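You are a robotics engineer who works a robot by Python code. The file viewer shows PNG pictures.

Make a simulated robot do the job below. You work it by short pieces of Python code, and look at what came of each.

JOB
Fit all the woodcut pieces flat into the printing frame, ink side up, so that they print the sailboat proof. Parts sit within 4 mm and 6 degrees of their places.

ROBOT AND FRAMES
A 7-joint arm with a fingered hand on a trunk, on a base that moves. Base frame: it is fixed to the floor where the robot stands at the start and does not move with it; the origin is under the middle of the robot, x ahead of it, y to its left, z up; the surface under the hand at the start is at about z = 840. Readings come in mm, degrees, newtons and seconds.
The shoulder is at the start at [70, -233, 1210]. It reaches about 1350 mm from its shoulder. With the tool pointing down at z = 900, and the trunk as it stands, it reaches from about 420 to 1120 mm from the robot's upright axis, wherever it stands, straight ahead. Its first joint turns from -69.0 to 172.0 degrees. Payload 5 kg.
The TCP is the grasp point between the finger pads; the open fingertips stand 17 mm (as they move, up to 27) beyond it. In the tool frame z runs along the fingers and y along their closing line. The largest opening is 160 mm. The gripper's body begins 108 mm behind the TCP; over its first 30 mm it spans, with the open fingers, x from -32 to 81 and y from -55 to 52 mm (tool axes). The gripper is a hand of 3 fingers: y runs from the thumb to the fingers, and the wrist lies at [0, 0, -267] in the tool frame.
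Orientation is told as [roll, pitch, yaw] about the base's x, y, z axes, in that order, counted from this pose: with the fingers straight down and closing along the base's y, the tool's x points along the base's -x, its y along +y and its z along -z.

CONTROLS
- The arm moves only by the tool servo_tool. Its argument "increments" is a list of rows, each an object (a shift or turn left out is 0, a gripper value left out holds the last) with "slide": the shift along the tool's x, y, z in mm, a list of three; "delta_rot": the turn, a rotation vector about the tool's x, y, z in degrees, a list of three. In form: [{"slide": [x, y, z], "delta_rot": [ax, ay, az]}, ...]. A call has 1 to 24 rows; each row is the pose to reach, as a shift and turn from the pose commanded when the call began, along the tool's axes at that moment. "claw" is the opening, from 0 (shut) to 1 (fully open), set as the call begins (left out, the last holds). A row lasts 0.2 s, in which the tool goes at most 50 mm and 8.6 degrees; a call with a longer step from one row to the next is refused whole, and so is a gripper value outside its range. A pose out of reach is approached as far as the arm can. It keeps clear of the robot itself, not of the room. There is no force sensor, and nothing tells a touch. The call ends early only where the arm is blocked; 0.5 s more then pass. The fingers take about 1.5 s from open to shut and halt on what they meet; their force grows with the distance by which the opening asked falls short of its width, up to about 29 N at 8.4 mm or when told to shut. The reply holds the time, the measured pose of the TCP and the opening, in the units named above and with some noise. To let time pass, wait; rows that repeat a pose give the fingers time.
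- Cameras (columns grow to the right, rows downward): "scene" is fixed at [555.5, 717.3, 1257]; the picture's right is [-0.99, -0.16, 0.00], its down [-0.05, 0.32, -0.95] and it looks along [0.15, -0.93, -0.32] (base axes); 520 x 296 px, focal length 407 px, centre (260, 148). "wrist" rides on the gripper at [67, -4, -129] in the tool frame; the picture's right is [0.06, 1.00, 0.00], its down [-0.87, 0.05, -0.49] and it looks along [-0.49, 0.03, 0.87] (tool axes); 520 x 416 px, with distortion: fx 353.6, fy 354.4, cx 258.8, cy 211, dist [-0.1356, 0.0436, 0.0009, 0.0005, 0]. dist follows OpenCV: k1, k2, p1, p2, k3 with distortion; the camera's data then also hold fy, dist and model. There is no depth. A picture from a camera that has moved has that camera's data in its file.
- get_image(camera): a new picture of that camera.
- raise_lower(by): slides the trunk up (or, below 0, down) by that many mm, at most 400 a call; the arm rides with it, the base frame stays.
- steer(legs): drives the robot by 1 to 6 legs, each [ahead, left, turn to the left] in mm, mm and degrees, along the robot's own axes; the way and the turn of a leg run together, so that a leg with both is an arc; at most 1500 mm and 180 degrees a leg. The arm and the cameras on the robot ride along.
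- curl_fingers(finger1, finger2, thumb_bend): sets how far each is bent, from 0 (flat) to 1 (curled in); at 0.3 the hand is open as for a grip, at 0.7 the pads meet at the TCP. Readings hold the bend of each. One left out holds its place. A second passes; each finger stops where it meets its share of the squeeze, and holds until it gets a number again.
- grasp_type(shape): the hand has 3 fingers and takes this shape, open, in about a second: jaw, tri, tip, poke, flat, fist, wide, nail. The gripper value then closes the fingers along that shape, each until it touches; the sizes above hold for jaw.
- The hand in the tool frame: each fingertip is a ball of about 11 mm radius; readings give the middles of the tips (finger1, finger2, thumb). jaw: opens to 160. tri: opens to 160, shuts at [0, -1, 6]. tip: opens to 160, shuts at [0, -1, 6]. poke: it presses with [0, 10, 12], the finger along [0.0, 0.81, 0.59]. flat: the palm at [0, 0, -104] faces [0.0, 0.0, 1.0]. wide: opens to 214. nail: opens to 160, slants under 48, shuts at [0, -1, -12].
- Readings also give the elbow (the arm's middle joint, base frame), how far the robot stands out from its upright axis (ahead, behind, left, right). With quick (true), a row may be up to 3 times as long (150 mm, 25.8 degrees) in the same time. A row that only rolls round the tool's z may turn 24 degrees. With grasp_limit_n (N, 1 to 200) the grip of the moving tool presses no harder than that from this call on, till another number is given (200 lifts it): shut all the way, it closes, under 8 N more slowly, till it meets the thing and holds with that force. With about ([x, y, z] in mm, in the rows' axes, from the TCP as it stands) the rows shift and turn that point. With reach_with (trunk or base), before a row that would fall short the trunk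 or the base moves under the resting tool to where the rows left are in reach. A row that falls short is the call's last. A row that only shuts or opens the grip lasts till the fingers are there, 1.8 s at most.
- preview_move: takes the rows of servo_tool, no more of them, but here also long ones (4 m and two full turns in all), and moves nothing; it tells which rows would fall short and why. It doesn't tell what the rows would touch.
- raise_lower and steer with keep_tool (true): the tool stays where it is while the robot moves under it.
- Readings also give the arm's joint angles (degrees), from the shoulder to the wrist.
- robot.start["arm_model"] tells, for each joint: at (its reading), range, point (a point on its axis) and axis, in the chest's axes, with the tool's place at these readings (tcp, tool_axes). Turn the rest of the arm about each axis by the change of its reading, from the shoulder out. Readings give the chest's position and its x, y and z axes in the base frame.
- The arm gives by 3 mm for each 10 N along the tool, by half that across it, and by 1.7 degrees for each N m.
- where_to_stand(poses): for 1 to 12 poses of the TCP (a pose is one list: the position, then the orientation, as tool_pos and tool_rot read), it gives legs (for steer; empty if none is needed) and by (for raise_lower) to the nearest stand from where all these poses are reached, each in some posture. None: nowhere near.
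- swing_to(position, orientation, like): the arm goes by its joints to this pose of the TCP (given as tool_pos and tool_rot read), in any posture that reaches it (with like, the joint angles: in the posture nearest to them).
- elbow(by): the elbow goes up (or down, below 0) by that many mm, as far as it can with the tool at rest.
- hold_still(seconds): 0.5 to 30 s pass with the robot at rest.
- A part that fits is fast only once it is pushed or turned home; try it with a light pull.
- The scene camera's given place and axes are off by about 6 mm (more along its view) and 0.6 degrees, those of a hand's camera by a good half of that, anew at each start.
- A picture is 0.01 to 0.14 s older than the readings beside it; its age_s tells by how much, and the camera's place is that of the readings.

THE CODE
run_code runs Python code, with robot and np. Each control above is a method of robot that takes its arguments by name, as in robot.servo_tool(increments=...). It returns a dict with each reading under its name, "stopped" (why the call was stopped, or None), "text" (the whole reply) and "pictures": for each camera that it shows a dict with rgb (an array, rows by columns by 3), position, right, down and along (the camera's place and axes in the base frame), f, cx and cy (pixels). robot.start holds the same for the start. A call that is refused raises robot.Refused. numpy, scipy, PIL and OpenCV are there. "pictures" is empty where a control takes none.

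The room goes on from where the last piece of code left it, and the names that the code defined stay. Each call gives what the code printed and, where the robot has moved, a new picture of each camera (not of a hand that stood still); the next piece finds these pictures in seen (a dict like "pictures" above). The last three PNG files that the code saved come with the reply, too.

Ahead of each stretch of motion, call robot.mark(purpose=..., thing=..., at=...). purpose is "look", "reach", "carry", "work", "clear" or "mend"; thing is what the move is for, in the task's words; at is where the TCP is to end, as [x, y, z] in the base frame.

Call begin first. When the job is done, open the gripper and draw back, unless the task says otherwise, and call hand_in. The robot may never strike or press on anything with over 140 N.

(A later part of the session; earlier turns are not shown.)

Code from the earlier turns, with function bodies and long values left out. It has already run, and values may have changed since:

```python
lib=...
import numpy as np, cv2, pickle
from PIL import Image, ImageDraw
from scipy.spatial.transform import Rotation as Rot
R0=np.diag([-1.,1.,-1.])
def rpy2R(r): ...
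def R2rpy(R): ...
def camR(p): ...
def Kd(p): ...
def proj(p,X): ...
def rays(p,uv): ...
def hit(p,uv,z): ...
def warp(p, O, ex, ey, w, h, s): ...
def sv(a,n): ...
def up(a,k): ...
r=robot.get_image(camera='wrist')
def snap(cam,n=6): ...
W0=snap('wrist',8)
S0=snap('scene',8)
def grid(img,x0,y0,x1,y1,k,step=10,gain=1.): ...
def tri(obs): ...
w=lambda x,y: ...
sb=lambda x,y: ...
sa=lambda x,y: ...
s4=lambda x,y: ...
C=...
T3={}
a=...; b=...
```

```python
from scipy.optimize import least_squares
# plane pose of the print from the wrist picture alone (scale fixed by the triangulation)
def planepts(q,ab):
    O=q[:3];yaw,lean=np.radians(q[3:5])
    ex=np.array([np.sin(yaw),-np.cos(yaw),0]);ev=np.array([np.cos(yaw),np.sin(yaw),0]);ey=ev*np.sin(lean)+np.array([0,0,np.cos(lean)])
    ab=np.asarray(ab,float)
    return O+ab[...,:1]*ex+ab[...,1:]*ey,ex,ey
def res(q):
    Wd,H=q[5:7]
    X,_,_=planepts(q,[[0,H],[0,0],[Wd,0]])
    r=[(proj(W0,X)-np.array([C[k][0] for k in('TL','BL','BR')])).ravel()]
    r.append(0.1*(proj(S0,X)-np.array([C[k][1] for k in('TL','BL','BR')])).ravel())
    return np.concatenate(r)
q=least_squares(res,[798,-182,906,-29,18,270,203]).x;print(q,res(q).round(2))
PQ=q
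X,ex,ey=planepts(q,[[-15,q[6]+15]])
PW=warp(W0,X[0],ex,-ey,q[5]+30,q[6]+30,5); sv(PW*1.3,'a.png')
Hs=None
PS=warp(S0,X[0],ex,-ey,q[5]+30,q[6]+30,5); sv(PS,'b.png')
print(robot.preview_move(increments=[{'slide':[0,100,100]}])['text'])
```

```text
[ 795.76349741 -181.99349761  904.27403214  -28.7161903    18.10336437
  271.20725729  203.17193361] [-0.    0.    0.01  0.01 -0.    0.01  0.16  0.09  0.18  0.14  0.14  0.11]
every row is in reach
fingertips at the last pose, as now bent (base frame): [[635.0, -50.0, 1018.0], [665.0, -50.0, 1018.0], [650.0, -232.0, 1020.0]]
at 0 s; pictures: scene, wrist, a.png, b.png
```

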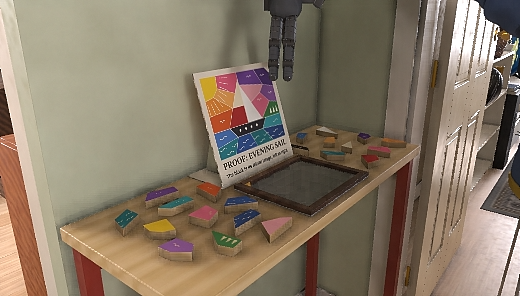

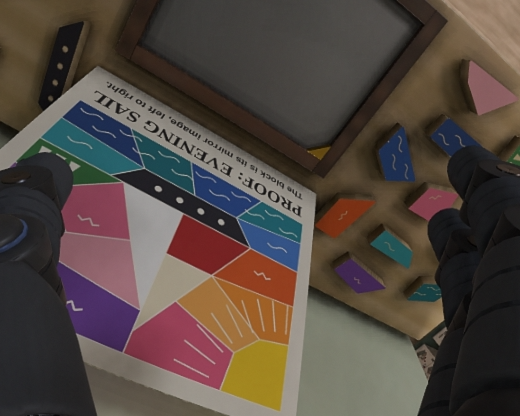

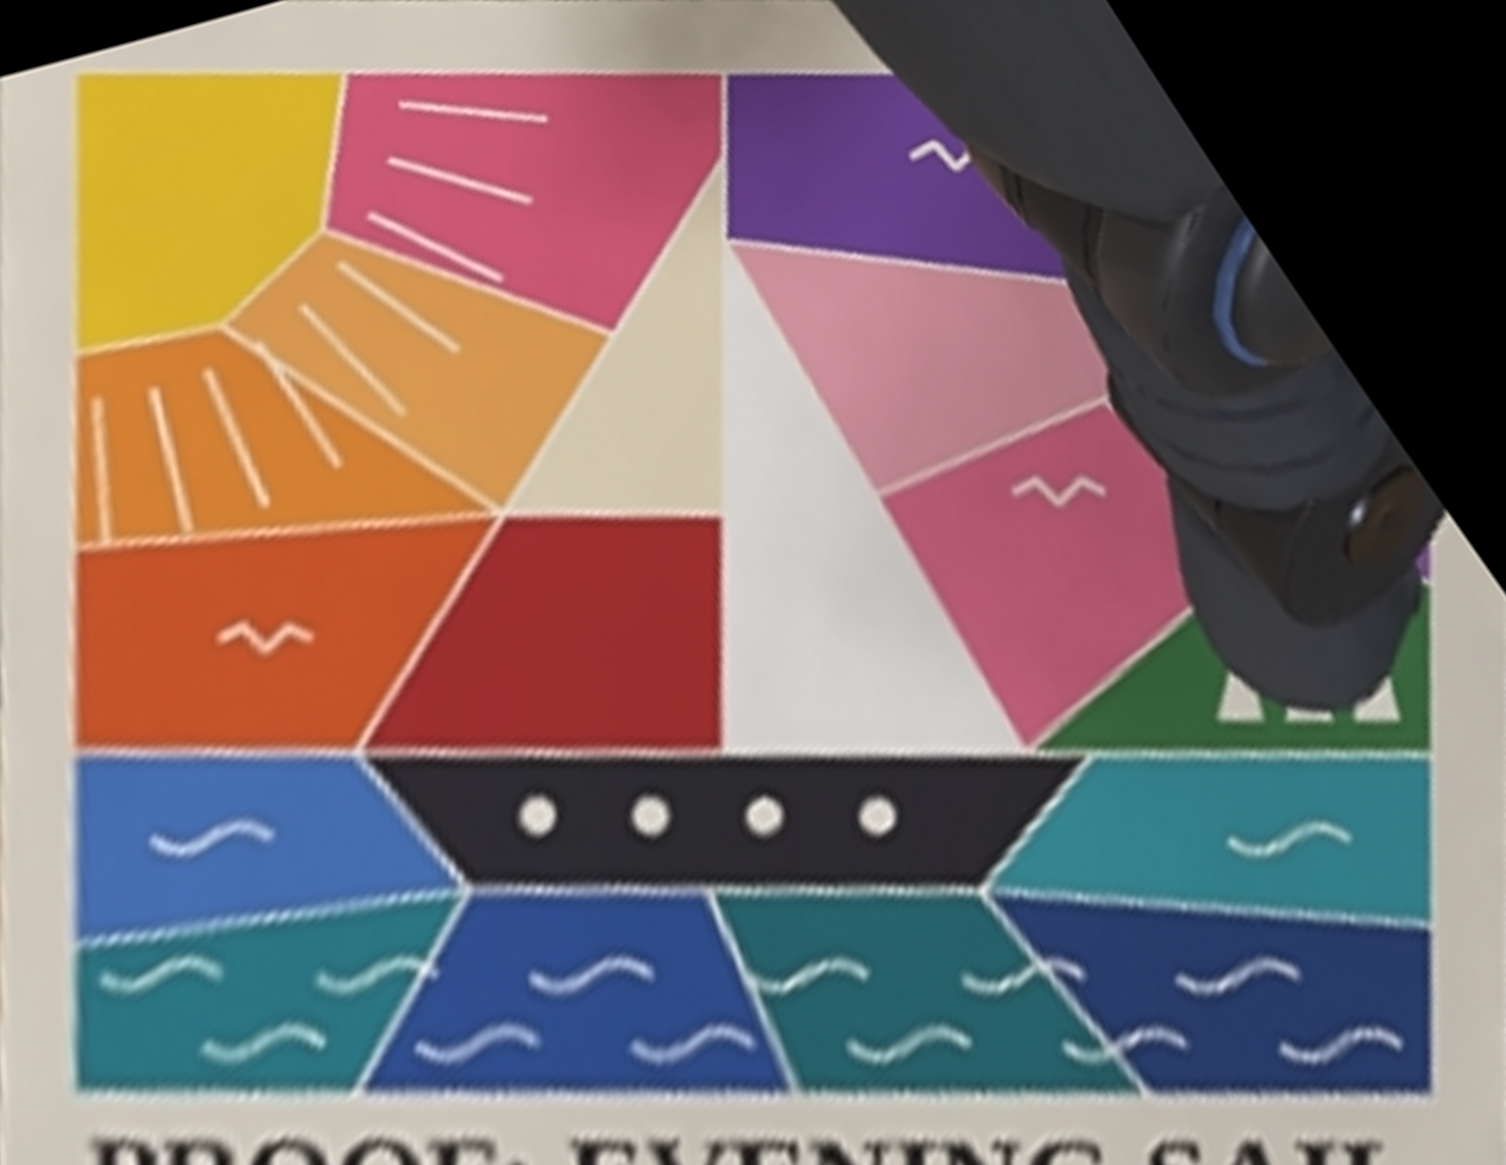

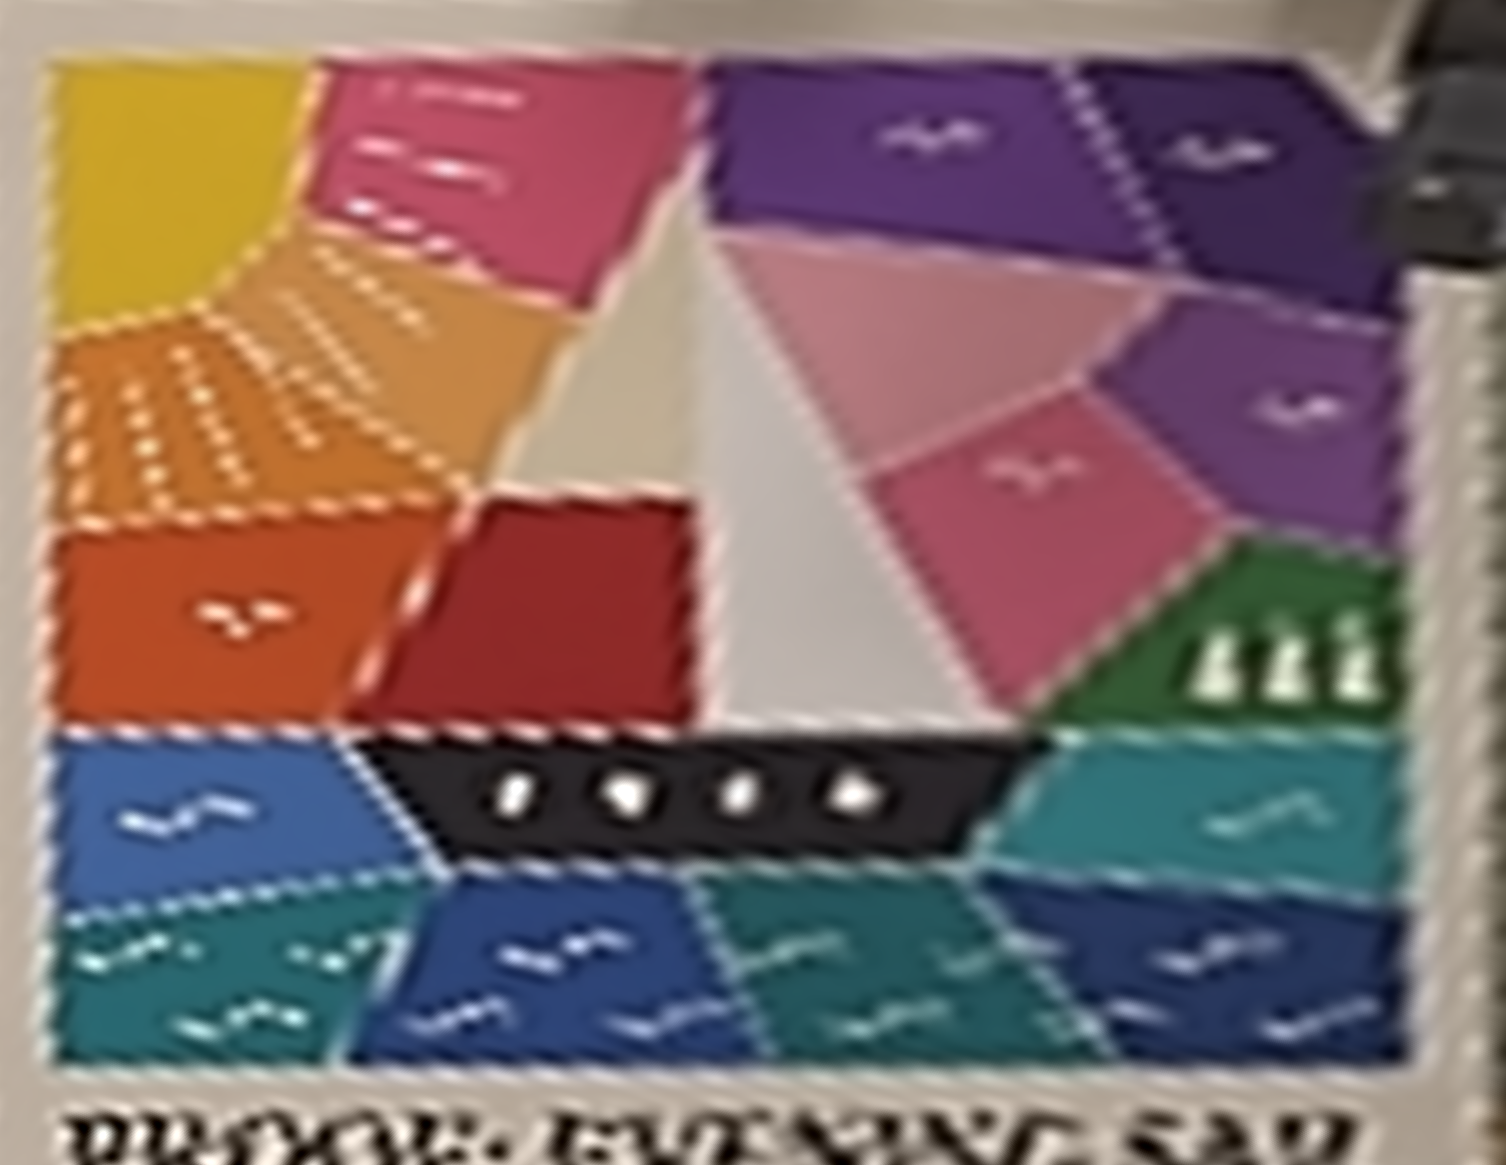

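```python
lib2=r'''
AM=robot.start['arm_model']
AQ0=np.array(AM['at']);ARG=np.array(AM['range']);AP=np.array(AM['point']);AA=np.array(AM['axis']);AA=AA/np.linalg.norm(AA,axis=1)[:,None]
def fk(q,chest=(5,-5,1209.5),head=0):
    R=Rot.from_euler('z',head,degrees=True).as_matrix();t=np.array(chest,float);pts=[];axs=[]
    for i in range(7):
        pts.append(R@AP[i]+t);axs.append(R@AA[i])
        Ri=Rot.from_rotvec(AA[i]*np.radians(q[i]-AQ0[i])).as_matrix()
        t=t+R@(AP[i]-Ri@AP[i]);R=R@Ri
    return R@np.array(AM['tcp'])+t,R@np.array(AM['tool_axes']).T,np.array(pts),np.array(axs)
TH=np.radians(-29.2);EV=np.array([np.cos(TH),np.sin(TH),0]);EU=np.array([np.sin(TH),-np.cos(TH),0])
def uv(X): X=np.asarray(X,float);return np.stack([X[...,:2]@EU[:2],X[...,:2]@EV[:2]],-1)
def xy(u,v,z): return EU*u+EV*v+np.array([0,0,z])
def jac(q,chest,head):
    p,R,pts,axs=fk(q,chest,head)
    J=np.vstack([np.cross(axs,p-pts).T,axs.T*300])
    return p,R,pts,J
def ikstep(q,P,Rt,chest=(5,-5,1209.5),head=0,n=30):
    q=np.array(q,float)
    for i in range(n):
        p,R,pts,J=jac(q,chest,head)
        e=np.r_[P-p,Rot.from_matrix(Rt@R.T).as_rotvec()*300]
        if np.linalg.norm(e)<.05:break
        e*=min(1,60/np.linalg.norm(e))
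        q+=np.degrees(J.T@np.linalg.solve(J@J.T+25*np.eye(6),e))
    return q,np.linalg.norm(e)
def selfmotion(q,P,Rt,chest,head,n=140):
    q,e=ikstep(q,P,Rt,chest,head,80);out=[];last=None
    for i in range(n):
        p,R,pts,J=jac(q,chest,head);nv=np.linalg.svd(J)[2][-1]
        if last is not None and nv@last<0:nv=-nv
        last=nv;out.append((q.copy(),pts));q,e=ikstep(q+nv*6,P,Rt,chest,head,5)
    return out
'''
open('lib2.py','w').write(lib2);exec(lib2)
print(fk(AQ0)[0], uv(fk(AQ0)[2]).round())
wrap=lambda a:(np.asarray(a)+180)%360-180
for dz in(0,250):
  for nm,(u,v) in dict(frame=(-95,630),white=(330,830),orange=(350,560),left=(-520,800)).items():
    print(nm,dz)
    o=selfmotion(AQ0,xy(u,v,870),rpy2R([0,0,-29]),(5,-5,1209.5+dz),0)
    for q,pts in o[::3]:
        q=wrap(q)
        if np.all(q[:6]>ARG[:6,0])&np.all(q[:6]<ARG[:6,1]): print('  ',q.round(),uv(pts[3]).round(),pts[3][2].round(),uv(pts[4]).round(),pts[4][2].round())
```

```text
96.] [  2. 656.] 1451.0 [333. 802.] 1227.0
   [109.   3. 108. 107.  66.  13. 100.] [-37. 669.] 1385.0 [334. 809.] 1229.0
   [101.   1.  99. 106.  78.   8. 102.] [-62. 679.] 1311.0 [333. 817.] 1230.0
orange 0
   [ 67. 108. -70. 141. -83.   3.  63.] [706. 331.] 1281.0 [348. 556.] 1231.0
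   [ 53. 110. -61. 141. -77.   3.  63.] [697. 332.] 1327.0 [348. 555.] 1231.0
   [ 39. 114. -53. 141. -69.   3.  63.] [681. 337.] 1381.0 [348. 555.] 1231.0
   [ 26. 119. -47. 141. -59.   3.  63.] [652. 347.] 1444.0 [347. 555.] 1231.0
   [ 14. 125. -44. 141. -48.   4.  64.] [606. 365.] 1511.0 [347. 555.] 1231.0
   [  3. 132. -43. 141. -36.   4.  64.] [544. 391.] 1572.0 [347. 554.] 1231.0
   [ -7. 140. -44. 141. -23.   4.  64.] [467. 425.] 1618.0 [347. 554.] 1231.0
   [ 61. 109. -66. 141. -80.   3.  63.] [703. 331.] 1299.0 [348. 556.] 1231.0
   [ 47. 112. -58. 141. -74.   3.  63.] [692. 334.] 1348.0 [348. 555.] 1231.0
   [ 34. 116. -50. 141. -65.   3.  63.] [671. 340.] 1407.0 [347. 555.] 1231.0
   [ 21. 121. -45. 141. -55.   4.  63.] [635. 354.] 1472.0 [347. 555.] 1231.0
   [  9. 128. -43. 141. -43.   4.  64.] [582. 375.] 1537.0 [347. 554.] 1231.0
   [ -1. 135. -43. 141. -30.   4.  64.] [513. 405.] 1593.0 [347. 554.] 1231.0
   [-10. 143. -45. 141. -17.   4.  64.] [432. 440.] 1632.0 [347. 554.] 1231.0
left 0
   [ 103.    0. -119.   57.  -72.   27.   87.] [-125.  642.] 1322.0 [-522.  758.] 1221.0
   [ 107.   -1. -129.   60.  -62.   34.   93.] [-134.  627.] 1356.0 [-517.  747.] 1215.0
   [ 111.   -4. -138.   63.  -51.   40.  101.] [-145.  608.] 1387.0 [-508.  740.] 1209.0
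   [ 114.   -6. -147.   66.  -40.   44.  109.] [-158.  588.] 1411.0 [-498.  738.] 1204.0
frame 250
   [  92.   40. -126.  117.  -57.  -13.  101.] [249. 732.] 1460.0 [-99. 651.] 1229.0
   [  84.   44. -114.  116.  -66.  -16.   98.] [283. 724.] 1404.0 [-99. 655.] 1228.0
   [  75.   46. -101.  115.  -74.  -19.   97.] [306. 709.] 1349.0 [-99. 660.] 1226.0
   [ 66.  47. -88. 115. -82. -22.  95.] [321. 691.] 1295.0 [-98. 664.] 1224.0
   [ 104.   31. -145.  118.  -42.   -9.  106.] [169. 731.] 1549.0 [-99. 644.] 1230.0
   [  97.   37. -134.  117.  -52.  -11.  102.] [222. 735.] 1495.0 [-99. 648.] 1229.0
   [  89.   42. -122.  116.  -61.  -14.  100.] [263. 730.] 1439.0 [-99. 652.] 1228.0
   [  81.   45. -109.  116.  -69.  -17.   98.] [292. 719.] 1383.0 [-99. 657.] 1227.0
   [ 71.  47. -96. 115. -77. -20.  96.] [313. 703.] 1329.0 [-98. 661.] 1226.0
white 250
   [ 104.   77. -138.   98.  -55.   -1.   48.] [568. 573.] 1473.0 [331. 831.] 1231.0
   [108.  23. 144. 100.  28.   8.  91.] [134. 721.] 1596.0 [330. 816.] 1230.0
   [103.  16. 136.  99.  39.   5.  97.] [ 71. 722.] 1553.0 [331. 821.] 1231.0
   [ 96.  11. 128.  98.  51.   1. 102.] [ 18. 716.] 1498.0 [330. 828.] 1231.0
   [ 89.   6. 119.  97.  62.  -4. 107.] [-22. 704.] 1434.0 [328. 836.] 1231.0
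   [ 81.   3. 109.  95.  72. -10. 111.] [-47. 686.] 1365.0 [324. 846.] 1229.0
   [ 73.   0. 100.  94.  82. -17. 114.] [-56. 664.] 1295.0 [318. 855.] 1227.0
   [ 13.  72. -23.  94. -83. -18.  37.] [594. 502.] 1289.0 [353. 848.] 1227.0
   [ 22.  76. -36.  95. -77. -14.  39.] [598. 515.] 1329.0 [347. 844.] 1228.0
   [ 32.  78. -50.  95. -73. -11.  40.] [598. 525.] 1356.0 [344. 842.] 1229.0
   [ 43.  80. -64.  96. -70.  -9.  41.] [596. 532.] 1377.0 [341. 840.] 1230.0
   [ 54.  80. -78.  96. -68.  -8.  42.] [594. 539.] 1394.0 [339. 838.] 1230.0
   [ 66.  81. -91.  96. -65.  -6.  43.] [590. 545.] 1410.0 [337. 837.] 1230.0
   [  77.   80. -105.   97.  -63.   -5.   44.] [586. 552.] 1425.0 [336. 836.] 1231.0
   [  88.   80. -118.   97.  -60.   -3.   46.] [581. 559.] 1442.0 [334. 834.] 1231.0
   [  99.   78. -132.   97.  -57.   -2.   47.] [573. 568.] 1462.0 [332. 832.] 1231.0
   [ 109.   75. -146.   98.  -53.    0.   49.] [560. 580.] 1488.0 [330. 830.] 1231.0
orange 250
   [ 110.  103. -142.  128.  -65.  -23.   51.] [693. 371.] 1401.0 [373. 588.] 1224.0
   [  96.  100. -132.  128.  -61.  -22.   52.] [688. 391.] 1431.0 [371. 587.] 1224.0
   [  83.   98. -121.  128.  -58.  -21.   52.] [683. 405.] 1450.0 [371. 587.] 1225.0
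   [  69.   97. -109.  128.  -55.  -21.   53.] [678. 416.] 1465.0 [370. 587.] 1225.0
   [ 56.  97. -97. 128. -53. -20.  53.] [673. 425.] 1477.0 [370. 586.] 1225.0
   [ 42.  97. -85. 128. -51. -20.  53.] [668. 434.] 1487.0 [369. 586.] 1225.0
   [ 29.  97. -74. 128. -49. -20.  54.] [663. 443.] 1498.0 [369. 586.] 1225.0
   [ 16.  98. -62. 128. -47. -19.  54.] [656. 453.] 1510.0 [368. 585.] 1226.0
   [  2.  99. -50. 128. -44. -19.  55.] [646. 467.] 1525.0 [368. 585.] 1226.0
   [-12. 102. -40. 128. -40. -19.  55.] [631. 486.] 1545.0 [367. 585.] 1226.0
   [-25. 106. -31. 129. -34. -18.  57.] [602. 517.] 1574.0 [366. 584.] 1227.0
   [-37. 113. -27. 129. -24. -17.  59.] [551. 561.] 1609.0 [364. 584.] 1227.0
   [-47. 122. -26. 129. -12. -16.  62.] [478. 612.] 1636.0 [362. 583.] 1227.0
   [-55. 132. -28. 129.   0. -16.  65.] [393. 658.] 1645.0 [361. 583.] 1227.0
   [-62. 141. -32. 129.  13. -16.  68.] [301. 694.] 1634.0 [360. 584.] 1227.0
   [ 115.  104. -146.  127.  -68.  -23.   50.] [695. 361.] 1385.0 [373. 589.] 1223.0
   [ 101.  101. -136.  128.  -62.  -22.   51.] [690. 385.] 1421.0 [372. 588.] 1224.0
   [  88.   99. -125.  128.  -59.  -21.   52.] [685. 400.] 1444.0 [371. 587.] 1225.0
   [  74.   98. -114.  128.  -56.  -21.   52.] [680. 412.] 1460.0 [370. 587.] 1225.0
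   [  61.   97. -102.  128.  -54.  -21.   53.] [675. 422.] 1472.0 [370. 586.] 1225.0
   [ 47.  97. -90. 128. -52. -20.  53.] [670. 431.] 1483.0 [369. 586.] 1225.0
   [ 34.  97. -78. 128. -50. -20.  54.] [665. 439.] 1494.0 [369. 586.] 1225.0
   [ 21.  97. -66. 128. -48. -20.  54.] [659. 449.] 1506.0 [368. 586.] 1226.0
   [  7.  99. -55. 128. -45. -19.  54.] [651. 461.] 1519.0 [368. 585.] 1226.0
   [ -6. 100. -44. 128. -42. -19.  55.] [638. 478.] 1537.0 [367. 585.] 1226.0
   [-20. 104. -34. 129. -37. -18.  56.] [615. 503.] 1562.0 [366. 584.] 1226.0
left 250
   [  86.   -4. -124.   45.  -62.   20.   84.] [-162.  626.] 1400.0 [-523.  768.] 1225.0
   [  89.   -5. -134.   48.  -53.   27.   92.] [-172.  622.] 1428.0 [-518.  757.] 1221.0
   [  92.   -8. -144.   51.  -44.   33.  101.] [-185.  613.] 1454.0 [-510.  750.] 1216.0
   [  54.  -22.   -9.   32.   82.  -85. -120.] [-232.  460.] 1188.0 [-567.  719.] 1145.0
   [  52.  -19.  -18.   37.   76.  -94. -112.] [-209.  466.] 1162.0 [-554.  713.] 1131.0
   [  49.  -16.  -23.   43.   66.  -98. -100.] [-185.  468.] 1136.0 [-537.  708.] 1123.0
   [  47.  -14.  -23.   48.   54. -100.  -89.] [-167.  466.] 1116.0 [-517.  707.] 1121.0
   [  45.  -13.  -22.   52.   41. -100.  -77.] [-153.  462.] 1100.0 [-499.  710.] 1120.0
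   [  43.  -13.  -20.   55.   28. -100.  -66.] [-144.  458.] 1089.0 [-481.  716.] 1120.0
   [  42.  -13.  -17.   56.   14. -100.  -54.] [-139.  455.] 1082.0 [-466.  725.] 1120.0
   [  42.  -13.  -14.   57.    1. -100.  -43.] [-137.  453.] 1080.0 [-452.  737.] 1120.0
   [  42.  -13.  -10.   57.  -13. -100.  -32.] [-139.  454.] 1081.0 [-441.  751.] 1120.0
   [  43.  -13.   -7.   55.  -26. -100.  -21.] [-142.  458.] 1088.0 [-433.  768.] 1120.0
   [  44.  -14.   -4.   52.  -40. -100.   -9.] [-147.  467.] 1098.0 [-429.  785.] 1120.0
   [  46.  -14.   -2.   49.  -53. -100.    2.] [-152.  479.] 1113.0 [-427.  804.] 1121.0
   [ 49. -13.  -1.  44. -65. -99.  14.] [-156.  497.] 1133.0 [-430.  823.] 1123.0
   [ 53. -12.  -3.  38. -75. -94.  26.] [-157.  520.] 1159.0 [-435.  841.] 1130.0
   [ 56. -10. -11.  33. -82. -86.  35.] [-154.  545.] 1186.0 [-443.  854.] 1144.0
   [ 70.  -3. -71.  32. -83. -26.  59.] [-144.  609.] 1287.0 [-498.  836.] 1221.0
   [ 73.  -2. -83.  34. -80. -15.  63.] [-144.  617.] 1308.0 [-509.  821.] 1228.0
   [ 77.  -2. -95.  37. -77.  -4.  68.] [-147.  623.] 1332.0 [-518.  806.] 1231.0
   [  80.   -2. -107.   40.  -72.    7.   74.] [-151.  627.] 1358.0 [-523.  789.] 1230.0
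   [  84.   -3. -118.   43.  -66.   16.   80.] [-157.  627.] 1386.0 [-524.  774.] 1227.0
   [  87.   -5. -129.   47.  -58.   24.   88.] [-166.  625.] 1414.0 [-521.  762.] 1223.0
at 0 s; pictures: none, as the robot has not moved
```

```python
tg=dict(frameF=(-95,560),frameB=(-95,700),white=(330,830),orange=(350,560),leftB=(-520,800),leftF=(-330,550))
for (bu,bv,hd,dz) in [(-400,0,-29,0),(-400,0,-29,200),(-300,0,-29,100),(-350,0,-10,100)]:
    print('STAND',bu,bv,hd,dz)
    ch=xy(bu,bv,1209.5+dz)
    for nm,(u,v) in tg.items():
        o=selfmotion(AQ0,xy(u,v,880),rpy2R([0,0,-29]),ch,hd,120)
        L=[(wrap(q),pts) for q,pts in o if np.all(wrap(q)[:6]>ARG[:6,0])&np.all(wrap(q)[:6]<ARG[:6,1]) and wrap(q)[2]<0 and wrap(q)[5]>-70]
        if not L: print(nm,'none');continue
        L.sort(key=lambda a:a[0][2])
        print(' ',nm,' | '.join(f"{L[i][0].round().astype(int)} e{uv(L[i][1][3]).round().astype(int)} {L[i][1][3][2]:.0f}" for i in(0,-1)))
```

```text
STAND -400 0 -29 0
  frameF [ 134   46 -147  132  -55    9   74] e[214 379] 1475 | [ 106   59 -106  131  -82    5   71] e[288 380] 1293
  frameB [ 129   38 -147  114  -51   17   66] e[153 439] 1479 | [ 103   51 -105  111  -82    6   59] e[240 441] 1292
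  white [ 116   51 -143   63  -68   29   10] e[247 415] 1351 | [ 113   53 -135   61  -73   25    7] e[256 412] 1330
orange none
  leftB [ 125   -7 -146   89  -29   35   99] e[-269  537] 1504 | [  99    8 -101   82  -81   11   74] e[-135  621] 1296
  leftF [ 136   10 -147  131  -29   12  103] e[-97 472] 1594 | [100  32 -98 130 -82   5  97] e[ 93 556] 1295
STAND -400 0 -29 200
  frameF [ 111   44 -146  124  -47   -8   69] e[202 469] 1532 | [ 68  58 -85 122 -84 -17  63] e[284 374] 1292
  frameB [ 109   37 -144  107  -45    4   64] e[149 511] 1536 | [ 71  50 -84 103 -84 -14  52] e[234 437] 1291
  white [  99   49 -143   59  -51   28   17] e[233 455] 1448 | [  96   50 -135   57  -57   24   12] e[242 447] 1430
  orange [ 116   81 -144   94  -62    3   12] e[378 182] 1437 | [ 18  78 -26  91 -82 -11   4] e[375 140] 1301
  leftB [ 107   -8 -146   82  -32   24   94] e[-276  603] 1546 | [ 78   7 -92  73 -83 -10  66] e[-141  616] 1296
  leftF [ 111   11 -146  124  -36   -6   98] e[-88 594] 1588 | [ 77  32 -97 121 -83 -17  89] e[ 91 550] 1295
STAND -300 0 -29 100
  frameF [ 122   30 -147  130  -43    0   85] e[192 502] 1550 | [  90   48 -100  129  -82   -6   81] e[316 474] 1305
  frameB [ 120   27 -146  112  -43   11   77] e[159 526] 1540 | [ 87  43 -95 109 -84  -4  66] e[280 505] 1289
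  white [ 112   48 -145   74  -56   24   26] e[332 439] 1432 | [ 85  56 -92  67 -84   0  11] e[374 409] 1286
  orange [ 129   81 -144  108  -74    1   24] e[479 171] 1358 | [ 69  84 -76 107 -84  -4  22] e[483 159] 1288
  leftB [ 116  -17 -147   79  -27   35  103] e[-260  557] 1513 | [ 88  -2 -96  68 -83   1  71] e[-135  625] 1290
  leftF [ 126   -4 -146  124  -25    6  112] e[-131  534] 1619 | [ 88  21 -97 121 -84  -6 101] e[ 89 605] 1289
STAND -350 0 -10 100
  frameF [ 127   73 -146  138  -68   -8   77] e[289 470] 1401 | [ 82  79 -93 137 -84  -9  77] e[312 449] 1292
  frameB [ 123   65 -144  120  -64    1   68] e[242 518] 1428 | [ 85  73 -94 119 -83  -5  65] e[275 498] 1296
  white [ 122   82 -139   73  -75    9   10] e[332 415] 1344 | [ 69  84 -75  71 -84   0   6] e[337 407] 1288
  orange [  93  113 -101  105  -83   -3   12] e[407 142] 1295 | [-18 130 -58 110  -8  18  37] e[230 400] 1626
  leftB [ 116   12 -146   95  -38   22   99] e[-230  650] 1529 | [ 88  28 -96  89 -83  -1  80] e[-110  697] 1293
  leftF [ 121   31 -145  135  -45   -4  108] e[-42 637] 1542 | [ 88  48 -98 135 -84  -8 105] e[ 81 647] 1292
at 0 s; pictures: none, as the robot has not moved
```

```python
V=dict(TL=(0,180),t1=(48.3,180),s2=(44.6,152.1),s1=(26.4,135.3),l1=(0,130.4),t2=(115,180),m1=(115,166),m2=(115,150.5),j1=(95.3,134.1),j2=(75.8,102.4),m3=(115,102.4),
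 l2=(0,96.2),h1=(50.6,60),m4=(115,60),w1=(168.5,60),h2=(180,60),h3=(69.8,36),h4=(160.9,36),h5=(112.2,36),l3=(0,60),l4=(0,26.4),BL=(0,0),b1=(49.7,0),b2=(127.4,0),b3=(189.3,0),BR=(240,0),
 r1=(240,30),r2=(240,60),w2=(142.4,105.4),p1=(182.4,122.5),t3=(178.3,180),p2=(198.6,141),r4=(240,131.6),p3=(209,96.6),r3=(240,90.5),c1=(222,180),c2=(240,162))
CELL=dict(yellow='TL t1 s2 s1 l1',pinkray='t1 t2 m1 j1 s2',purple='t2 t3 p2 m2',dkpurple='t3 c1 c2 r4 p2',ltorange='s2 j1 j2 s1',dkorange='l1 s1 j2 l2',cream='m1 m3 j2',
 white='m2 w1 m4',ltpink='m2 p2 p1 w2',ltpurple='p2 r4 r3 p3 p1',pink='w2 p1 p3 w1',green='p3 r3 r2 w1',redorange='l2 j2 h1 l3',red='j2 m3 m4 h1',hull='h1 h2 h4 h3',
 ltteal='h2 r2 r1 h4',ltblue='l3 h1 h3 l4',teal='l4 h3 b1 BL',blue='h3 h5 b2 b1',dkteal='h5 h4 b3 b2',navy='h4 r1 BR b3')
CELL={k:v.split() for k,v in CELL.items()}
lib3=r'''
def area_c(P):
    x,y=P.T;x1,y1=np.roll(P,-1,0).T;c=x*y1-x1*y;A=c.sum()/2
    return A,np.array([((x+x1)*c).sum(),((y+y1)*c).sum()])/(6*A)
def inset(P,g):
    n=len(P);D=np.roll(P,-1,0)-P;D=D/np.linalg.norm(D,axis=1)[:,None];N=np.c_[D[:,1],-D[:,0]]
    d=(N*P).sum(1)-g
    return np.array([np.linalg.solve(np.array([N[i-1],N[i]]),[d[i-1],d[i]]) for i in range(n)])
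def cell(k,s,V_=None):
    P=np.array([(V_ or V)[n] for n in CELL[k]],float);P=np.c_[120-P[:,0],P[:,1]-90]*s
    assert area_c(P)[0]>0
    return P
def r2(a): a=np.radians(a);return np.array([[np.cos(a),-np.sin(a)],[np.sin(a),np.cos(a)]])
def to3(Q,z): return Q[...,:1]*EU+Q[...,1:2]*EV+np.array([0,0,z])
def tmap(p,u0,u1,v0,v1,z,s): return warp(p,xy(u0,v1,z),EU,-EV,u1-u0,v1-v0,s)
def tgrid(a,u0,u1,v0,v1,s,step=50,gain=1,polys=()):
    im=Image.fromarray(np.clip(a*gain,0,255).astype(np.uint8));d=ImageDraw.Draw(im)
    for u in range(int(np.ceil(u0/step))*step,int(u1),step): d.line([(u-u0)*s,0,(u-u0)*s,8],fill='yellow');d.text(((u-u0)*s+2,8),str(u),fill='yellow')
    for v in range(int(np.ceil(v0/step))*step,int(v1),step): d.line([0,(v1-v)*s,8,(v1-v)*s],fill='yellow');d.text((10,(v1-v)*s-4),str(v),fill='yellow')
    for P in polys:
        Q=[((a-u0)*s,(v1-b)*s) for a,b in P];d.line(Q+Q[:1],fill=(0,255,0))
    return im
'''
open('lib3.py','w').write(lib3);exec(lib3)
tgrid(tmap(W0,-600,150,480,920,860,2),-600,150,480,920,2,gain=1.4).save('a.png')
tgrid(tmap(S0,-620,-120,480,920,860,2.5),-620,-120,480,920,2.5).save('b.png')
tgrid(tmap(S0,-50,450,480,920,860,2.5),-50,450,480,920,2.5).save('c.png')
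```

```text
at 0 s; pictures: a.png, b.png, c.png
```

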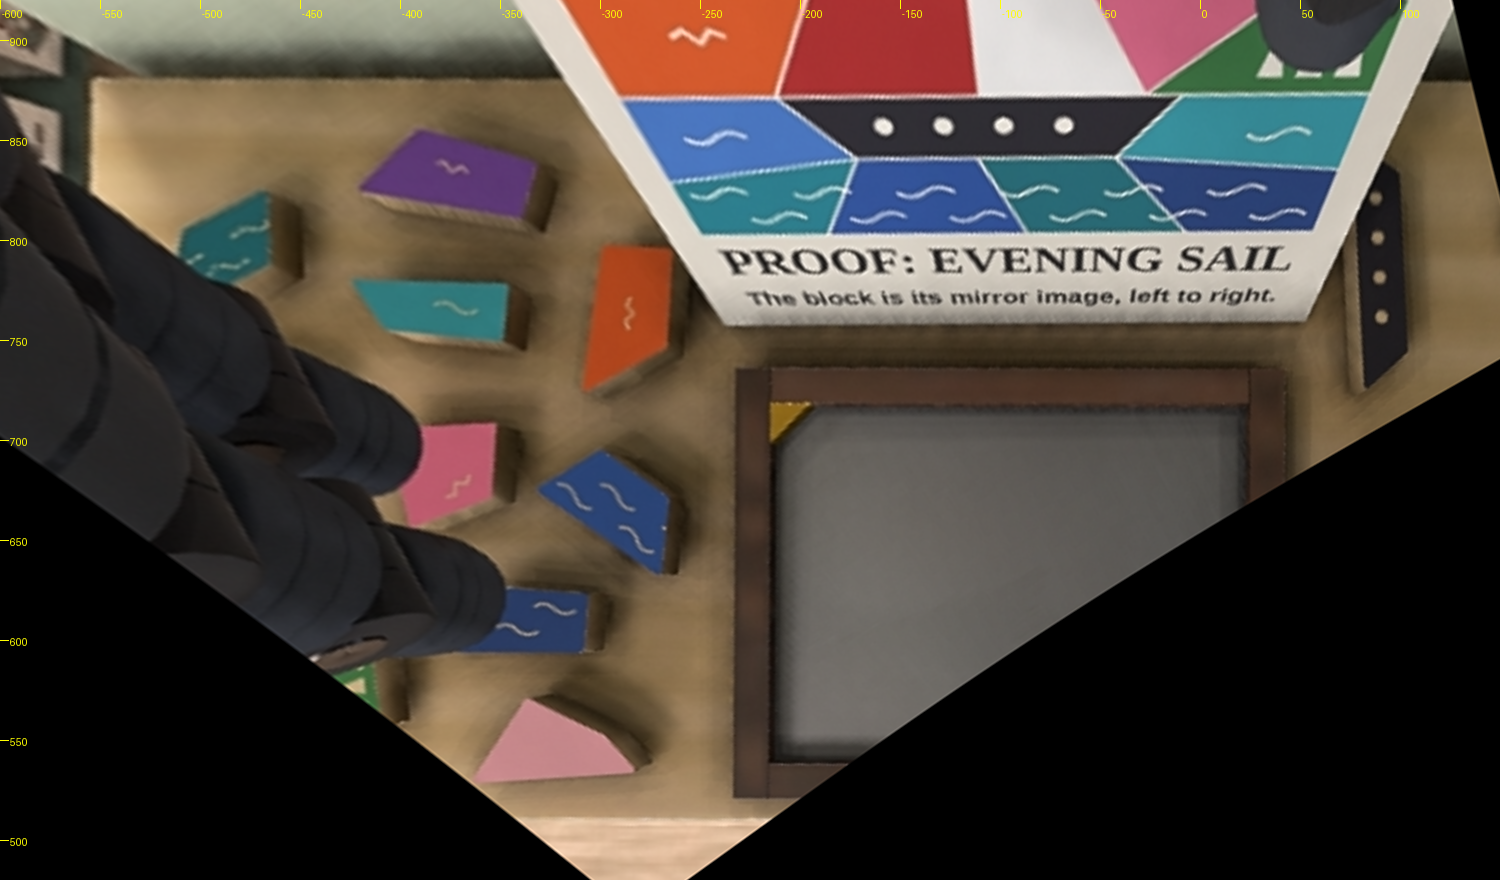

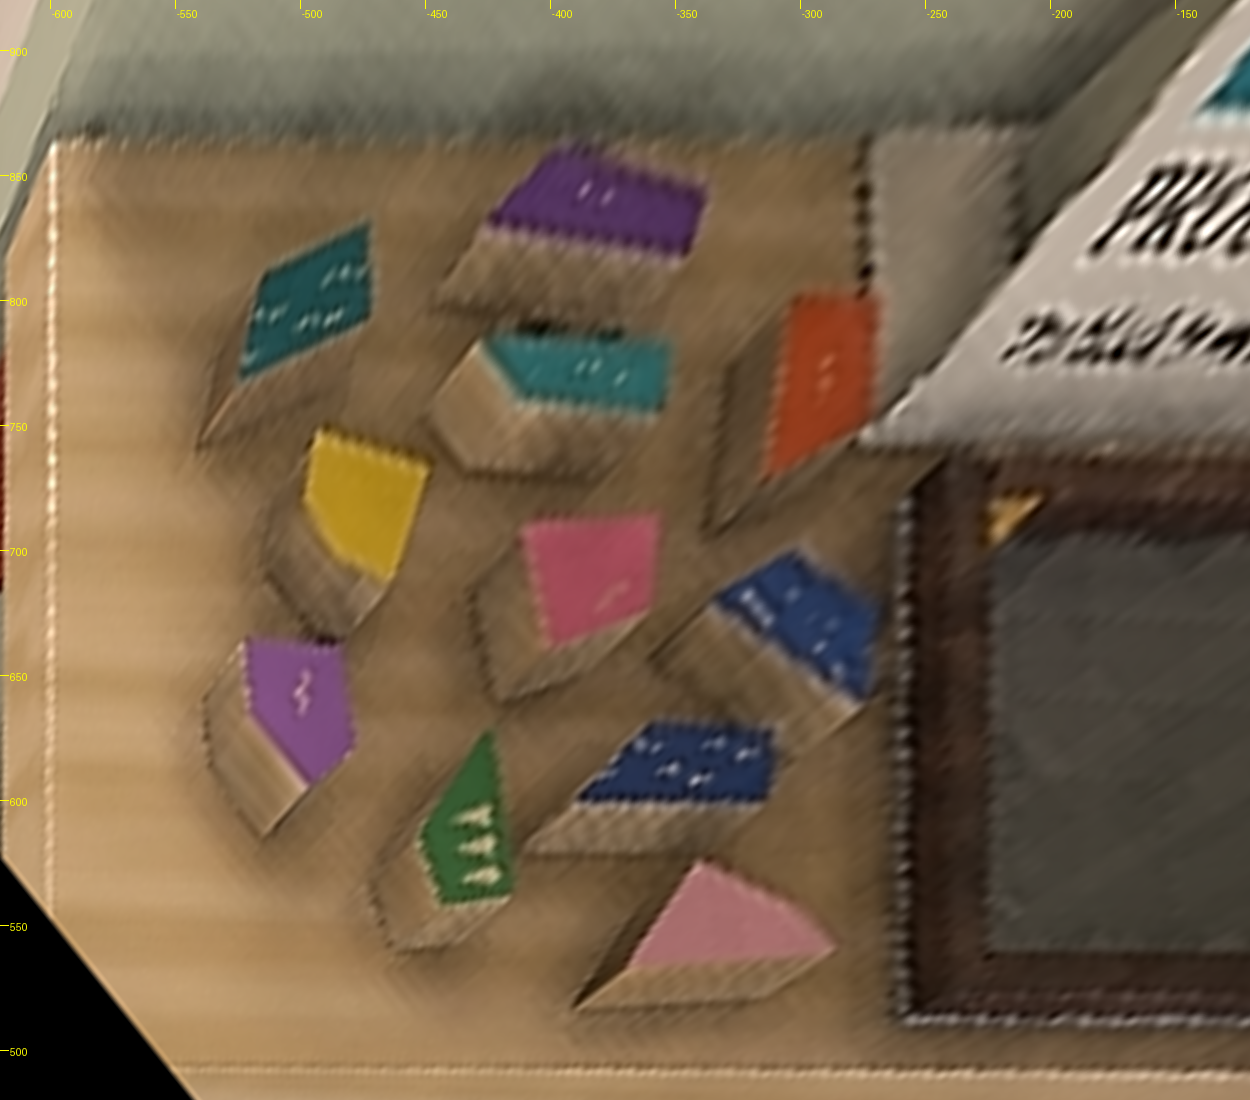

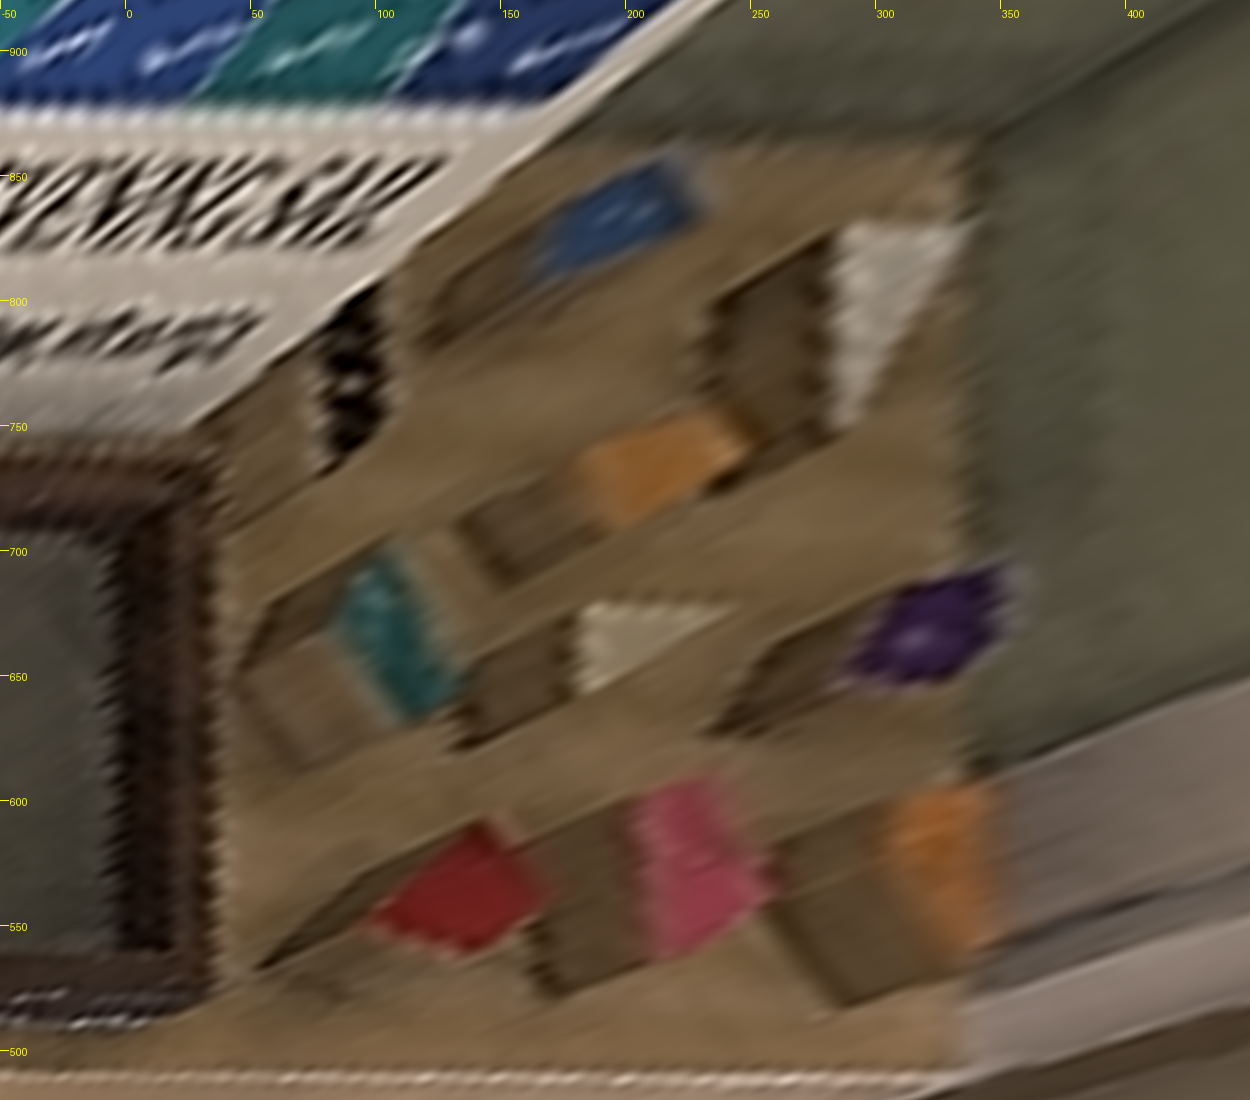

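```python
lib4=r'''
from scipy.ndimage import map_coordinates
from scipy.optimize import least_squares
def shape(k,g=None):
    P=cell(k,1.);c=area_c(P)[1];return inset(P,GAP if g is None else g)-c
def home(k): return area_c(cell(k,1.))[1]
def place2(P,pose): return P@r2(pose[2]).T+np.asarray(pose[:2])
def samp(img,uvs):
    return np.stack([map_coordinates(img[...,c],[uvs[...,1],uvs[...,0]],order=1,mode='nearest') for c in range(3)],-1)
def rough(p,k,c,z=860,R=14,angs=None,s=1.):
    a=tmap(p,c[0]-75,c[0]+75,c[1]-75,c[1]+75,z,s);a=np.clip(a,1,255)
    m=a[int(69*s):int(82*s),int(69*s):int(82*s)].reshape(-1,3);col=np.median(m,0)
    f=lambda x:np.concatenate([np.log(x+8)-np.log(x+8).mean(-1,keepdims=True),.5*np.log(x+8).mean(-1,keepdims=True)],-1)
    d=np.linalg.norm(f(a)-f(col),axis=-1);M=(1-np.clip(d/.3,0,2)**2).clip(-1,1).astype(np.float32)
    best=(-1e9,);P=shape(k);h=int((75-R)*s)
    for an in (np.arange(0,360,3) if angs is None else angs):
        T=np.zeros((2*h,2*h),np.uint8);Q=P@r2(an).T
        cv2.fillPoly(T,[np.round(np.c_[h+Q[:,0]*s,h-Q[:,1]*s]*16).astype(np.int32)],1,shift=4)
        r=cv2.matchTemplate(M,T.astype(np.float32),cv2.TM_CCORR)/T.sum();j,i=np.unravel_index(r.argmax(),r.shape)
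        if r.max()>best[0]: best=(r.max(),c[0]-75+(i+h)/s,c[1]+75-(j+h)/s,an)
    return np.array(best[1:]),best[0]
def edges(p,X,rng=3.,col=None,step=2.,tol=.22,mask=None,minc=10,end=3.5):
    # X: closed 3D outline, counter-clockwise seen from above. Gives (edge, t, pixel found, pixel normal, contrast)
    img=p['rgb'];H,W=img.shape[:2];U=proj(p,X);cen=U.mean(0);out=[]
    if col is None:
        w=np.random.RandomState(0).dirichlet(np.ones(len(X))*.8,300);q=proj(p,w@X);ok=(q[:,0]>0)&(q[:,0]<W-1)&(q[:,1]>0)&(q[:,1]<H-1)
        if mask is not None and ok.any(): ok[ok]&=~mask[q[ok,1].astype(int),q[ok,0].astype(int)]
        if ok.sum()<10: return np.zeros((0,7))
        col=np.median(samp(img,q[ok]),0)
    f=lambda x:np.concatenate([np.log(x+10)-np.log(x+10).mean(-1,keepdims=True),.6*np.log(x+10).mean(-1,keepdims=True)],-1)
    ss=np.arange(-rng-4,rng+4.01,.25)
    for i in range(len(X)):
        A,B=X[i],X[(i+1)%len(X)];L=np.linalg.norm(B-A);Lp=np.linalg.norm(U[(i+1)%len(X)]-U[i])
        if Lp<2*end+1 or Lp>2000: continue
        ts=np.linspace(end/Lp,1-end/Lp,max(2,int((Lp-2*end)/step)))
        q=proj(p,A+ts[:,None]*(B-A));d=proj(p,A+(ts[:,None]+1e-3)*(B-A))-q;d/=np.linalg.norm(d,axis=1)[:,None]+1e-12
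        n=np.c_[d[:,1],-d[:,0]];n*=np.sign(((q-cen)*n).sum(1))[:,None]
        pr=samp(img,q[:,None]+ss[None,:,None]*n[:,None])
        for j in range(len(ts)):
            if not(4<q[j,0]<W-5 and 4<q[j,1]<H-5): continue
            if mask is not None and mask[int(q[j,1]),int(q[j,0])]: continue
            c=pr[j];dist=np.linalg.norm(f(c)-f(col),axis=-1);best=None
            ii=np.arange(13,len(ss)-13)
            cs=np.cumsum(np.vstack([np.zeros(3),c]),0)
            cin=(cs[ii-5]-cs[ii-12])/7;cout=(cs[ii+13]-cs[ii+6])/7
            din=np.linalg.norm(f(cin)-f(col),axis=-1);dout=np.linalg.norm(f(cout)-f(col),axis=-1)
            gr=np.linalg.norm(c[ii+2]-c[ii-2],axis=-1)
            sc=np.where((din<tol)&(dout>din+.06),gr*np.exp(-(ss[ii]/(1.5*rng))**2),-1)
            m=sc.argmax()
            if sc[m]<=0: continue
            dv=cout[m]-cin[m];con=np.linalg.norm(dv)
            if con<minc: continue
            k0=ii[m];y=(c[k0-6:k0+7]-cin[m])@dv/con**2-.5
            zc=np.where((y[:-1]<0)&(y[1:]>=0))[0]
            if len(zc)==0: continue
            z=zc[np.abs(zc-6).argmin()];s_=ss[k0-6+z]+.25*y[z]/(y[z]-y[z+1])
            out.append([i,ts[j],*(q[j]+s_*n[j]),*n[j],con])
    return np.array(out).reshape(-1,7)
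def eres(p,X,E):
    i=E[:,0].astype(int);t=E[:,1:2];Y=X[i]*(1-t)+X[(i+1)%len(X)]*t
    return ((proj(p,Y)-E[:,2:4])*E[:,4:6]).sum(1)
def fitpiece(p,k,pose,z,free=(),rngs=(5,3,2),g=None,**kw):
    x=np.r_[pose[:3],z,GAP if g is None else g].astype(float);idx=[0,1,2]+[{'z':3,'g':4}[a] for a in free]
    def XX(y):
        w=x.copy();w[idx]=y;return to3(place2(shape(k,w[4]),w),w[3])
    for rg in rngs:
        E=edges(p,XX(x[idx]),rg,**kw)
        if len(E)<10: return None
        x0=x[idx].copy()
        s=least_squares(lambda y:np.r_[eres(p,XX(y),E),.02*(y-x0)],x0,loss='cauchy',f_scale=max(.4,rg/5));x[idx]=s.x
    r=s.fun[:len(E)]
    return dict(x=x,n=np.bincount(E[:,0].astype(int),minlength=len(CELL[k])),rms=float(np.median(abs(r))*1.48),E=E,X=XX(x[idx]),r=r,sd=np.sqrt(np.diag(np.linalg.inv(s.jac.T@s.jac))))
def overlay(p,Xs,k=3,gain=1.3,Es=(),crop=None):
    im=Image.fromarray(np.clip(up(p['rgb'],k)*gain,0,255).astype(np.uint8));d=ImageDraw.Draw(im)
    for X in Xs:
        Y=np.concatenate([np.linspace(X[i],X[(i+1)%len(X)],8) for i in range(len(X))]);U=proj(p,Y)
        if (U<-5000).any(): continue
        d.line([tuple((a+.5)*k-.5) for a in U],fill=(0,255,0))
    for E in Es:
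        for e in E: a=(e[2:4]+.5)*k-.5;d.ellipse([a[0]-1,a[1]-1,a[0]+1,a[1]+1],fill=(255,0,0))
    return im if crop is None else im.crop([int(c*k) for c in crop])
'''
open('lib4.py','w').write(lib4);exec(lib4);GAP=1.25
CEN=dict(purple=(-378,838),dkteal=(-497,800),ltteal=(-383,770),redorange=(-290,770),yellow=(-474,722),pink=(-383,692),blue=(-297,672),ltpurple=(-500,640),navy=(-343,614),green=(-433,585),ltpink=(-333,550),
 hull=(90,780),ltblue=(197,832),white=(300,803),ltorange=(213,735),teal=(108,665),cream=(200,665),dkpurple=(322,667),red=(135,563),pinkray=(228,575),dkorange=(327,577))
POSE={}
for k,c in CEN.items():
    POSE[k],sc=rough(S0,k,c);print(k,POSE[k],round(sc,2))
tgrid(tmap(S0,-620,420,480,920,860,1.5),-620,420,480,920,1.5,polys=[place2(shape(k),POSE[k]) for k in POSE]).save('a.png')
Xs=[];Es=[]
for k in('purple','ltteal','redorange','blue','ltpink'):
    ps,_=rough(W0,k,POSE[k][:2]+[4,-4],angs=POSE[k][2]+np.arange(-15,16,3));f=fitpiece(W0,k,ps,860,free='zg');f2=fitpiece(W0,k,ps,860,free='g')
    print(k,f['x'].round(2),f['n'],round(f['rms'],2),f2['x'].round(2),round(f2['rms'],2));Xs.append(f2['X']);Es.append(f2['E'])
overlay(W0,Xs,5,Es=Es,crop=(300,40,520,310)).save('b.png')
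```

```text
purple [-379.  838.  342.] 0.82
dkteal [-497.  799.   30.] 0.3
ltteal [-386.  772.  174.] 0.57
redorange [-291.  770.   87.] 0.74
yellow [-474.  722.  336.] 0.43
pink [-383.  691.  222.] 0.94
blue [-297.  673.  327.] 0.46
ltpurple [-500.  640.  264.] 0.91
navy [-345.  614.  180.] 0.55
green [-431.  588.   99.] 0.61
ltpink [-329.  550.  177.] 0.98
hull [ 91. 791.  90.] -0.48
ltblue [197. 832.  27.] 0.53
white [303. 802. 177.] 0.95
ltorange [213. 734.   9.] 0.81
teal [108. 664. 309.] 0.28
cream [203. 665. 270.] 0.98
dkpurple [324. 669. 180.] 0.54
red [136. 562. 222.] 0.69
pinkray [228. 574. 102.] 0.9
dkorange [324. 575.  87.] 0.76
purple [-3.6732e+02  8.2888e+02  3.4380e+02  8.6708e+02  5.5000e-01] [13 11 19  6] 0.12 [-3.7267e+02  8.3254e+02  3.4366e+02  8.6000e+02  1.7000e-01] 0.12
ltteal [-3.7246e+02  7.6283e+02  1.7419e+02  8.7089e+02  8.7000e-01] [14  7 19  5] 0.1 [-3.8075e+02  7.6650e+02  1.7435e+02  8.6000e+02  3.9000e-01] 0.08
redorange [-2.8592e+02  7.6468e+02  8.6920e+01  8.6027e+02  4.7000e-01] [24 14 15  8] 0.07 [-2.8606e+02  7.6479e+02  8.6900e+01  8.6000e+02  4.6000e-01] 0.07
blue [-2.9441e+02  6.6728e+02  3.2501e+02  8.5688e+02  2.0000e-02] [12 10 25 14] 0.11 [-2.9266e+02  6.6698e+02  3.2499e+02  8.6000e+02  1.9000e-01] 0.14
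ltpink [-306.36  551.71  177.35  889.54    1.71] [26  7 14 18] 0.07 [-3.2574e+02  5.4553e+02  1.7741e+02  8.6000e+02  3.4000e-01] 0.12
at 0 s; pictures: a.png, b.png
```

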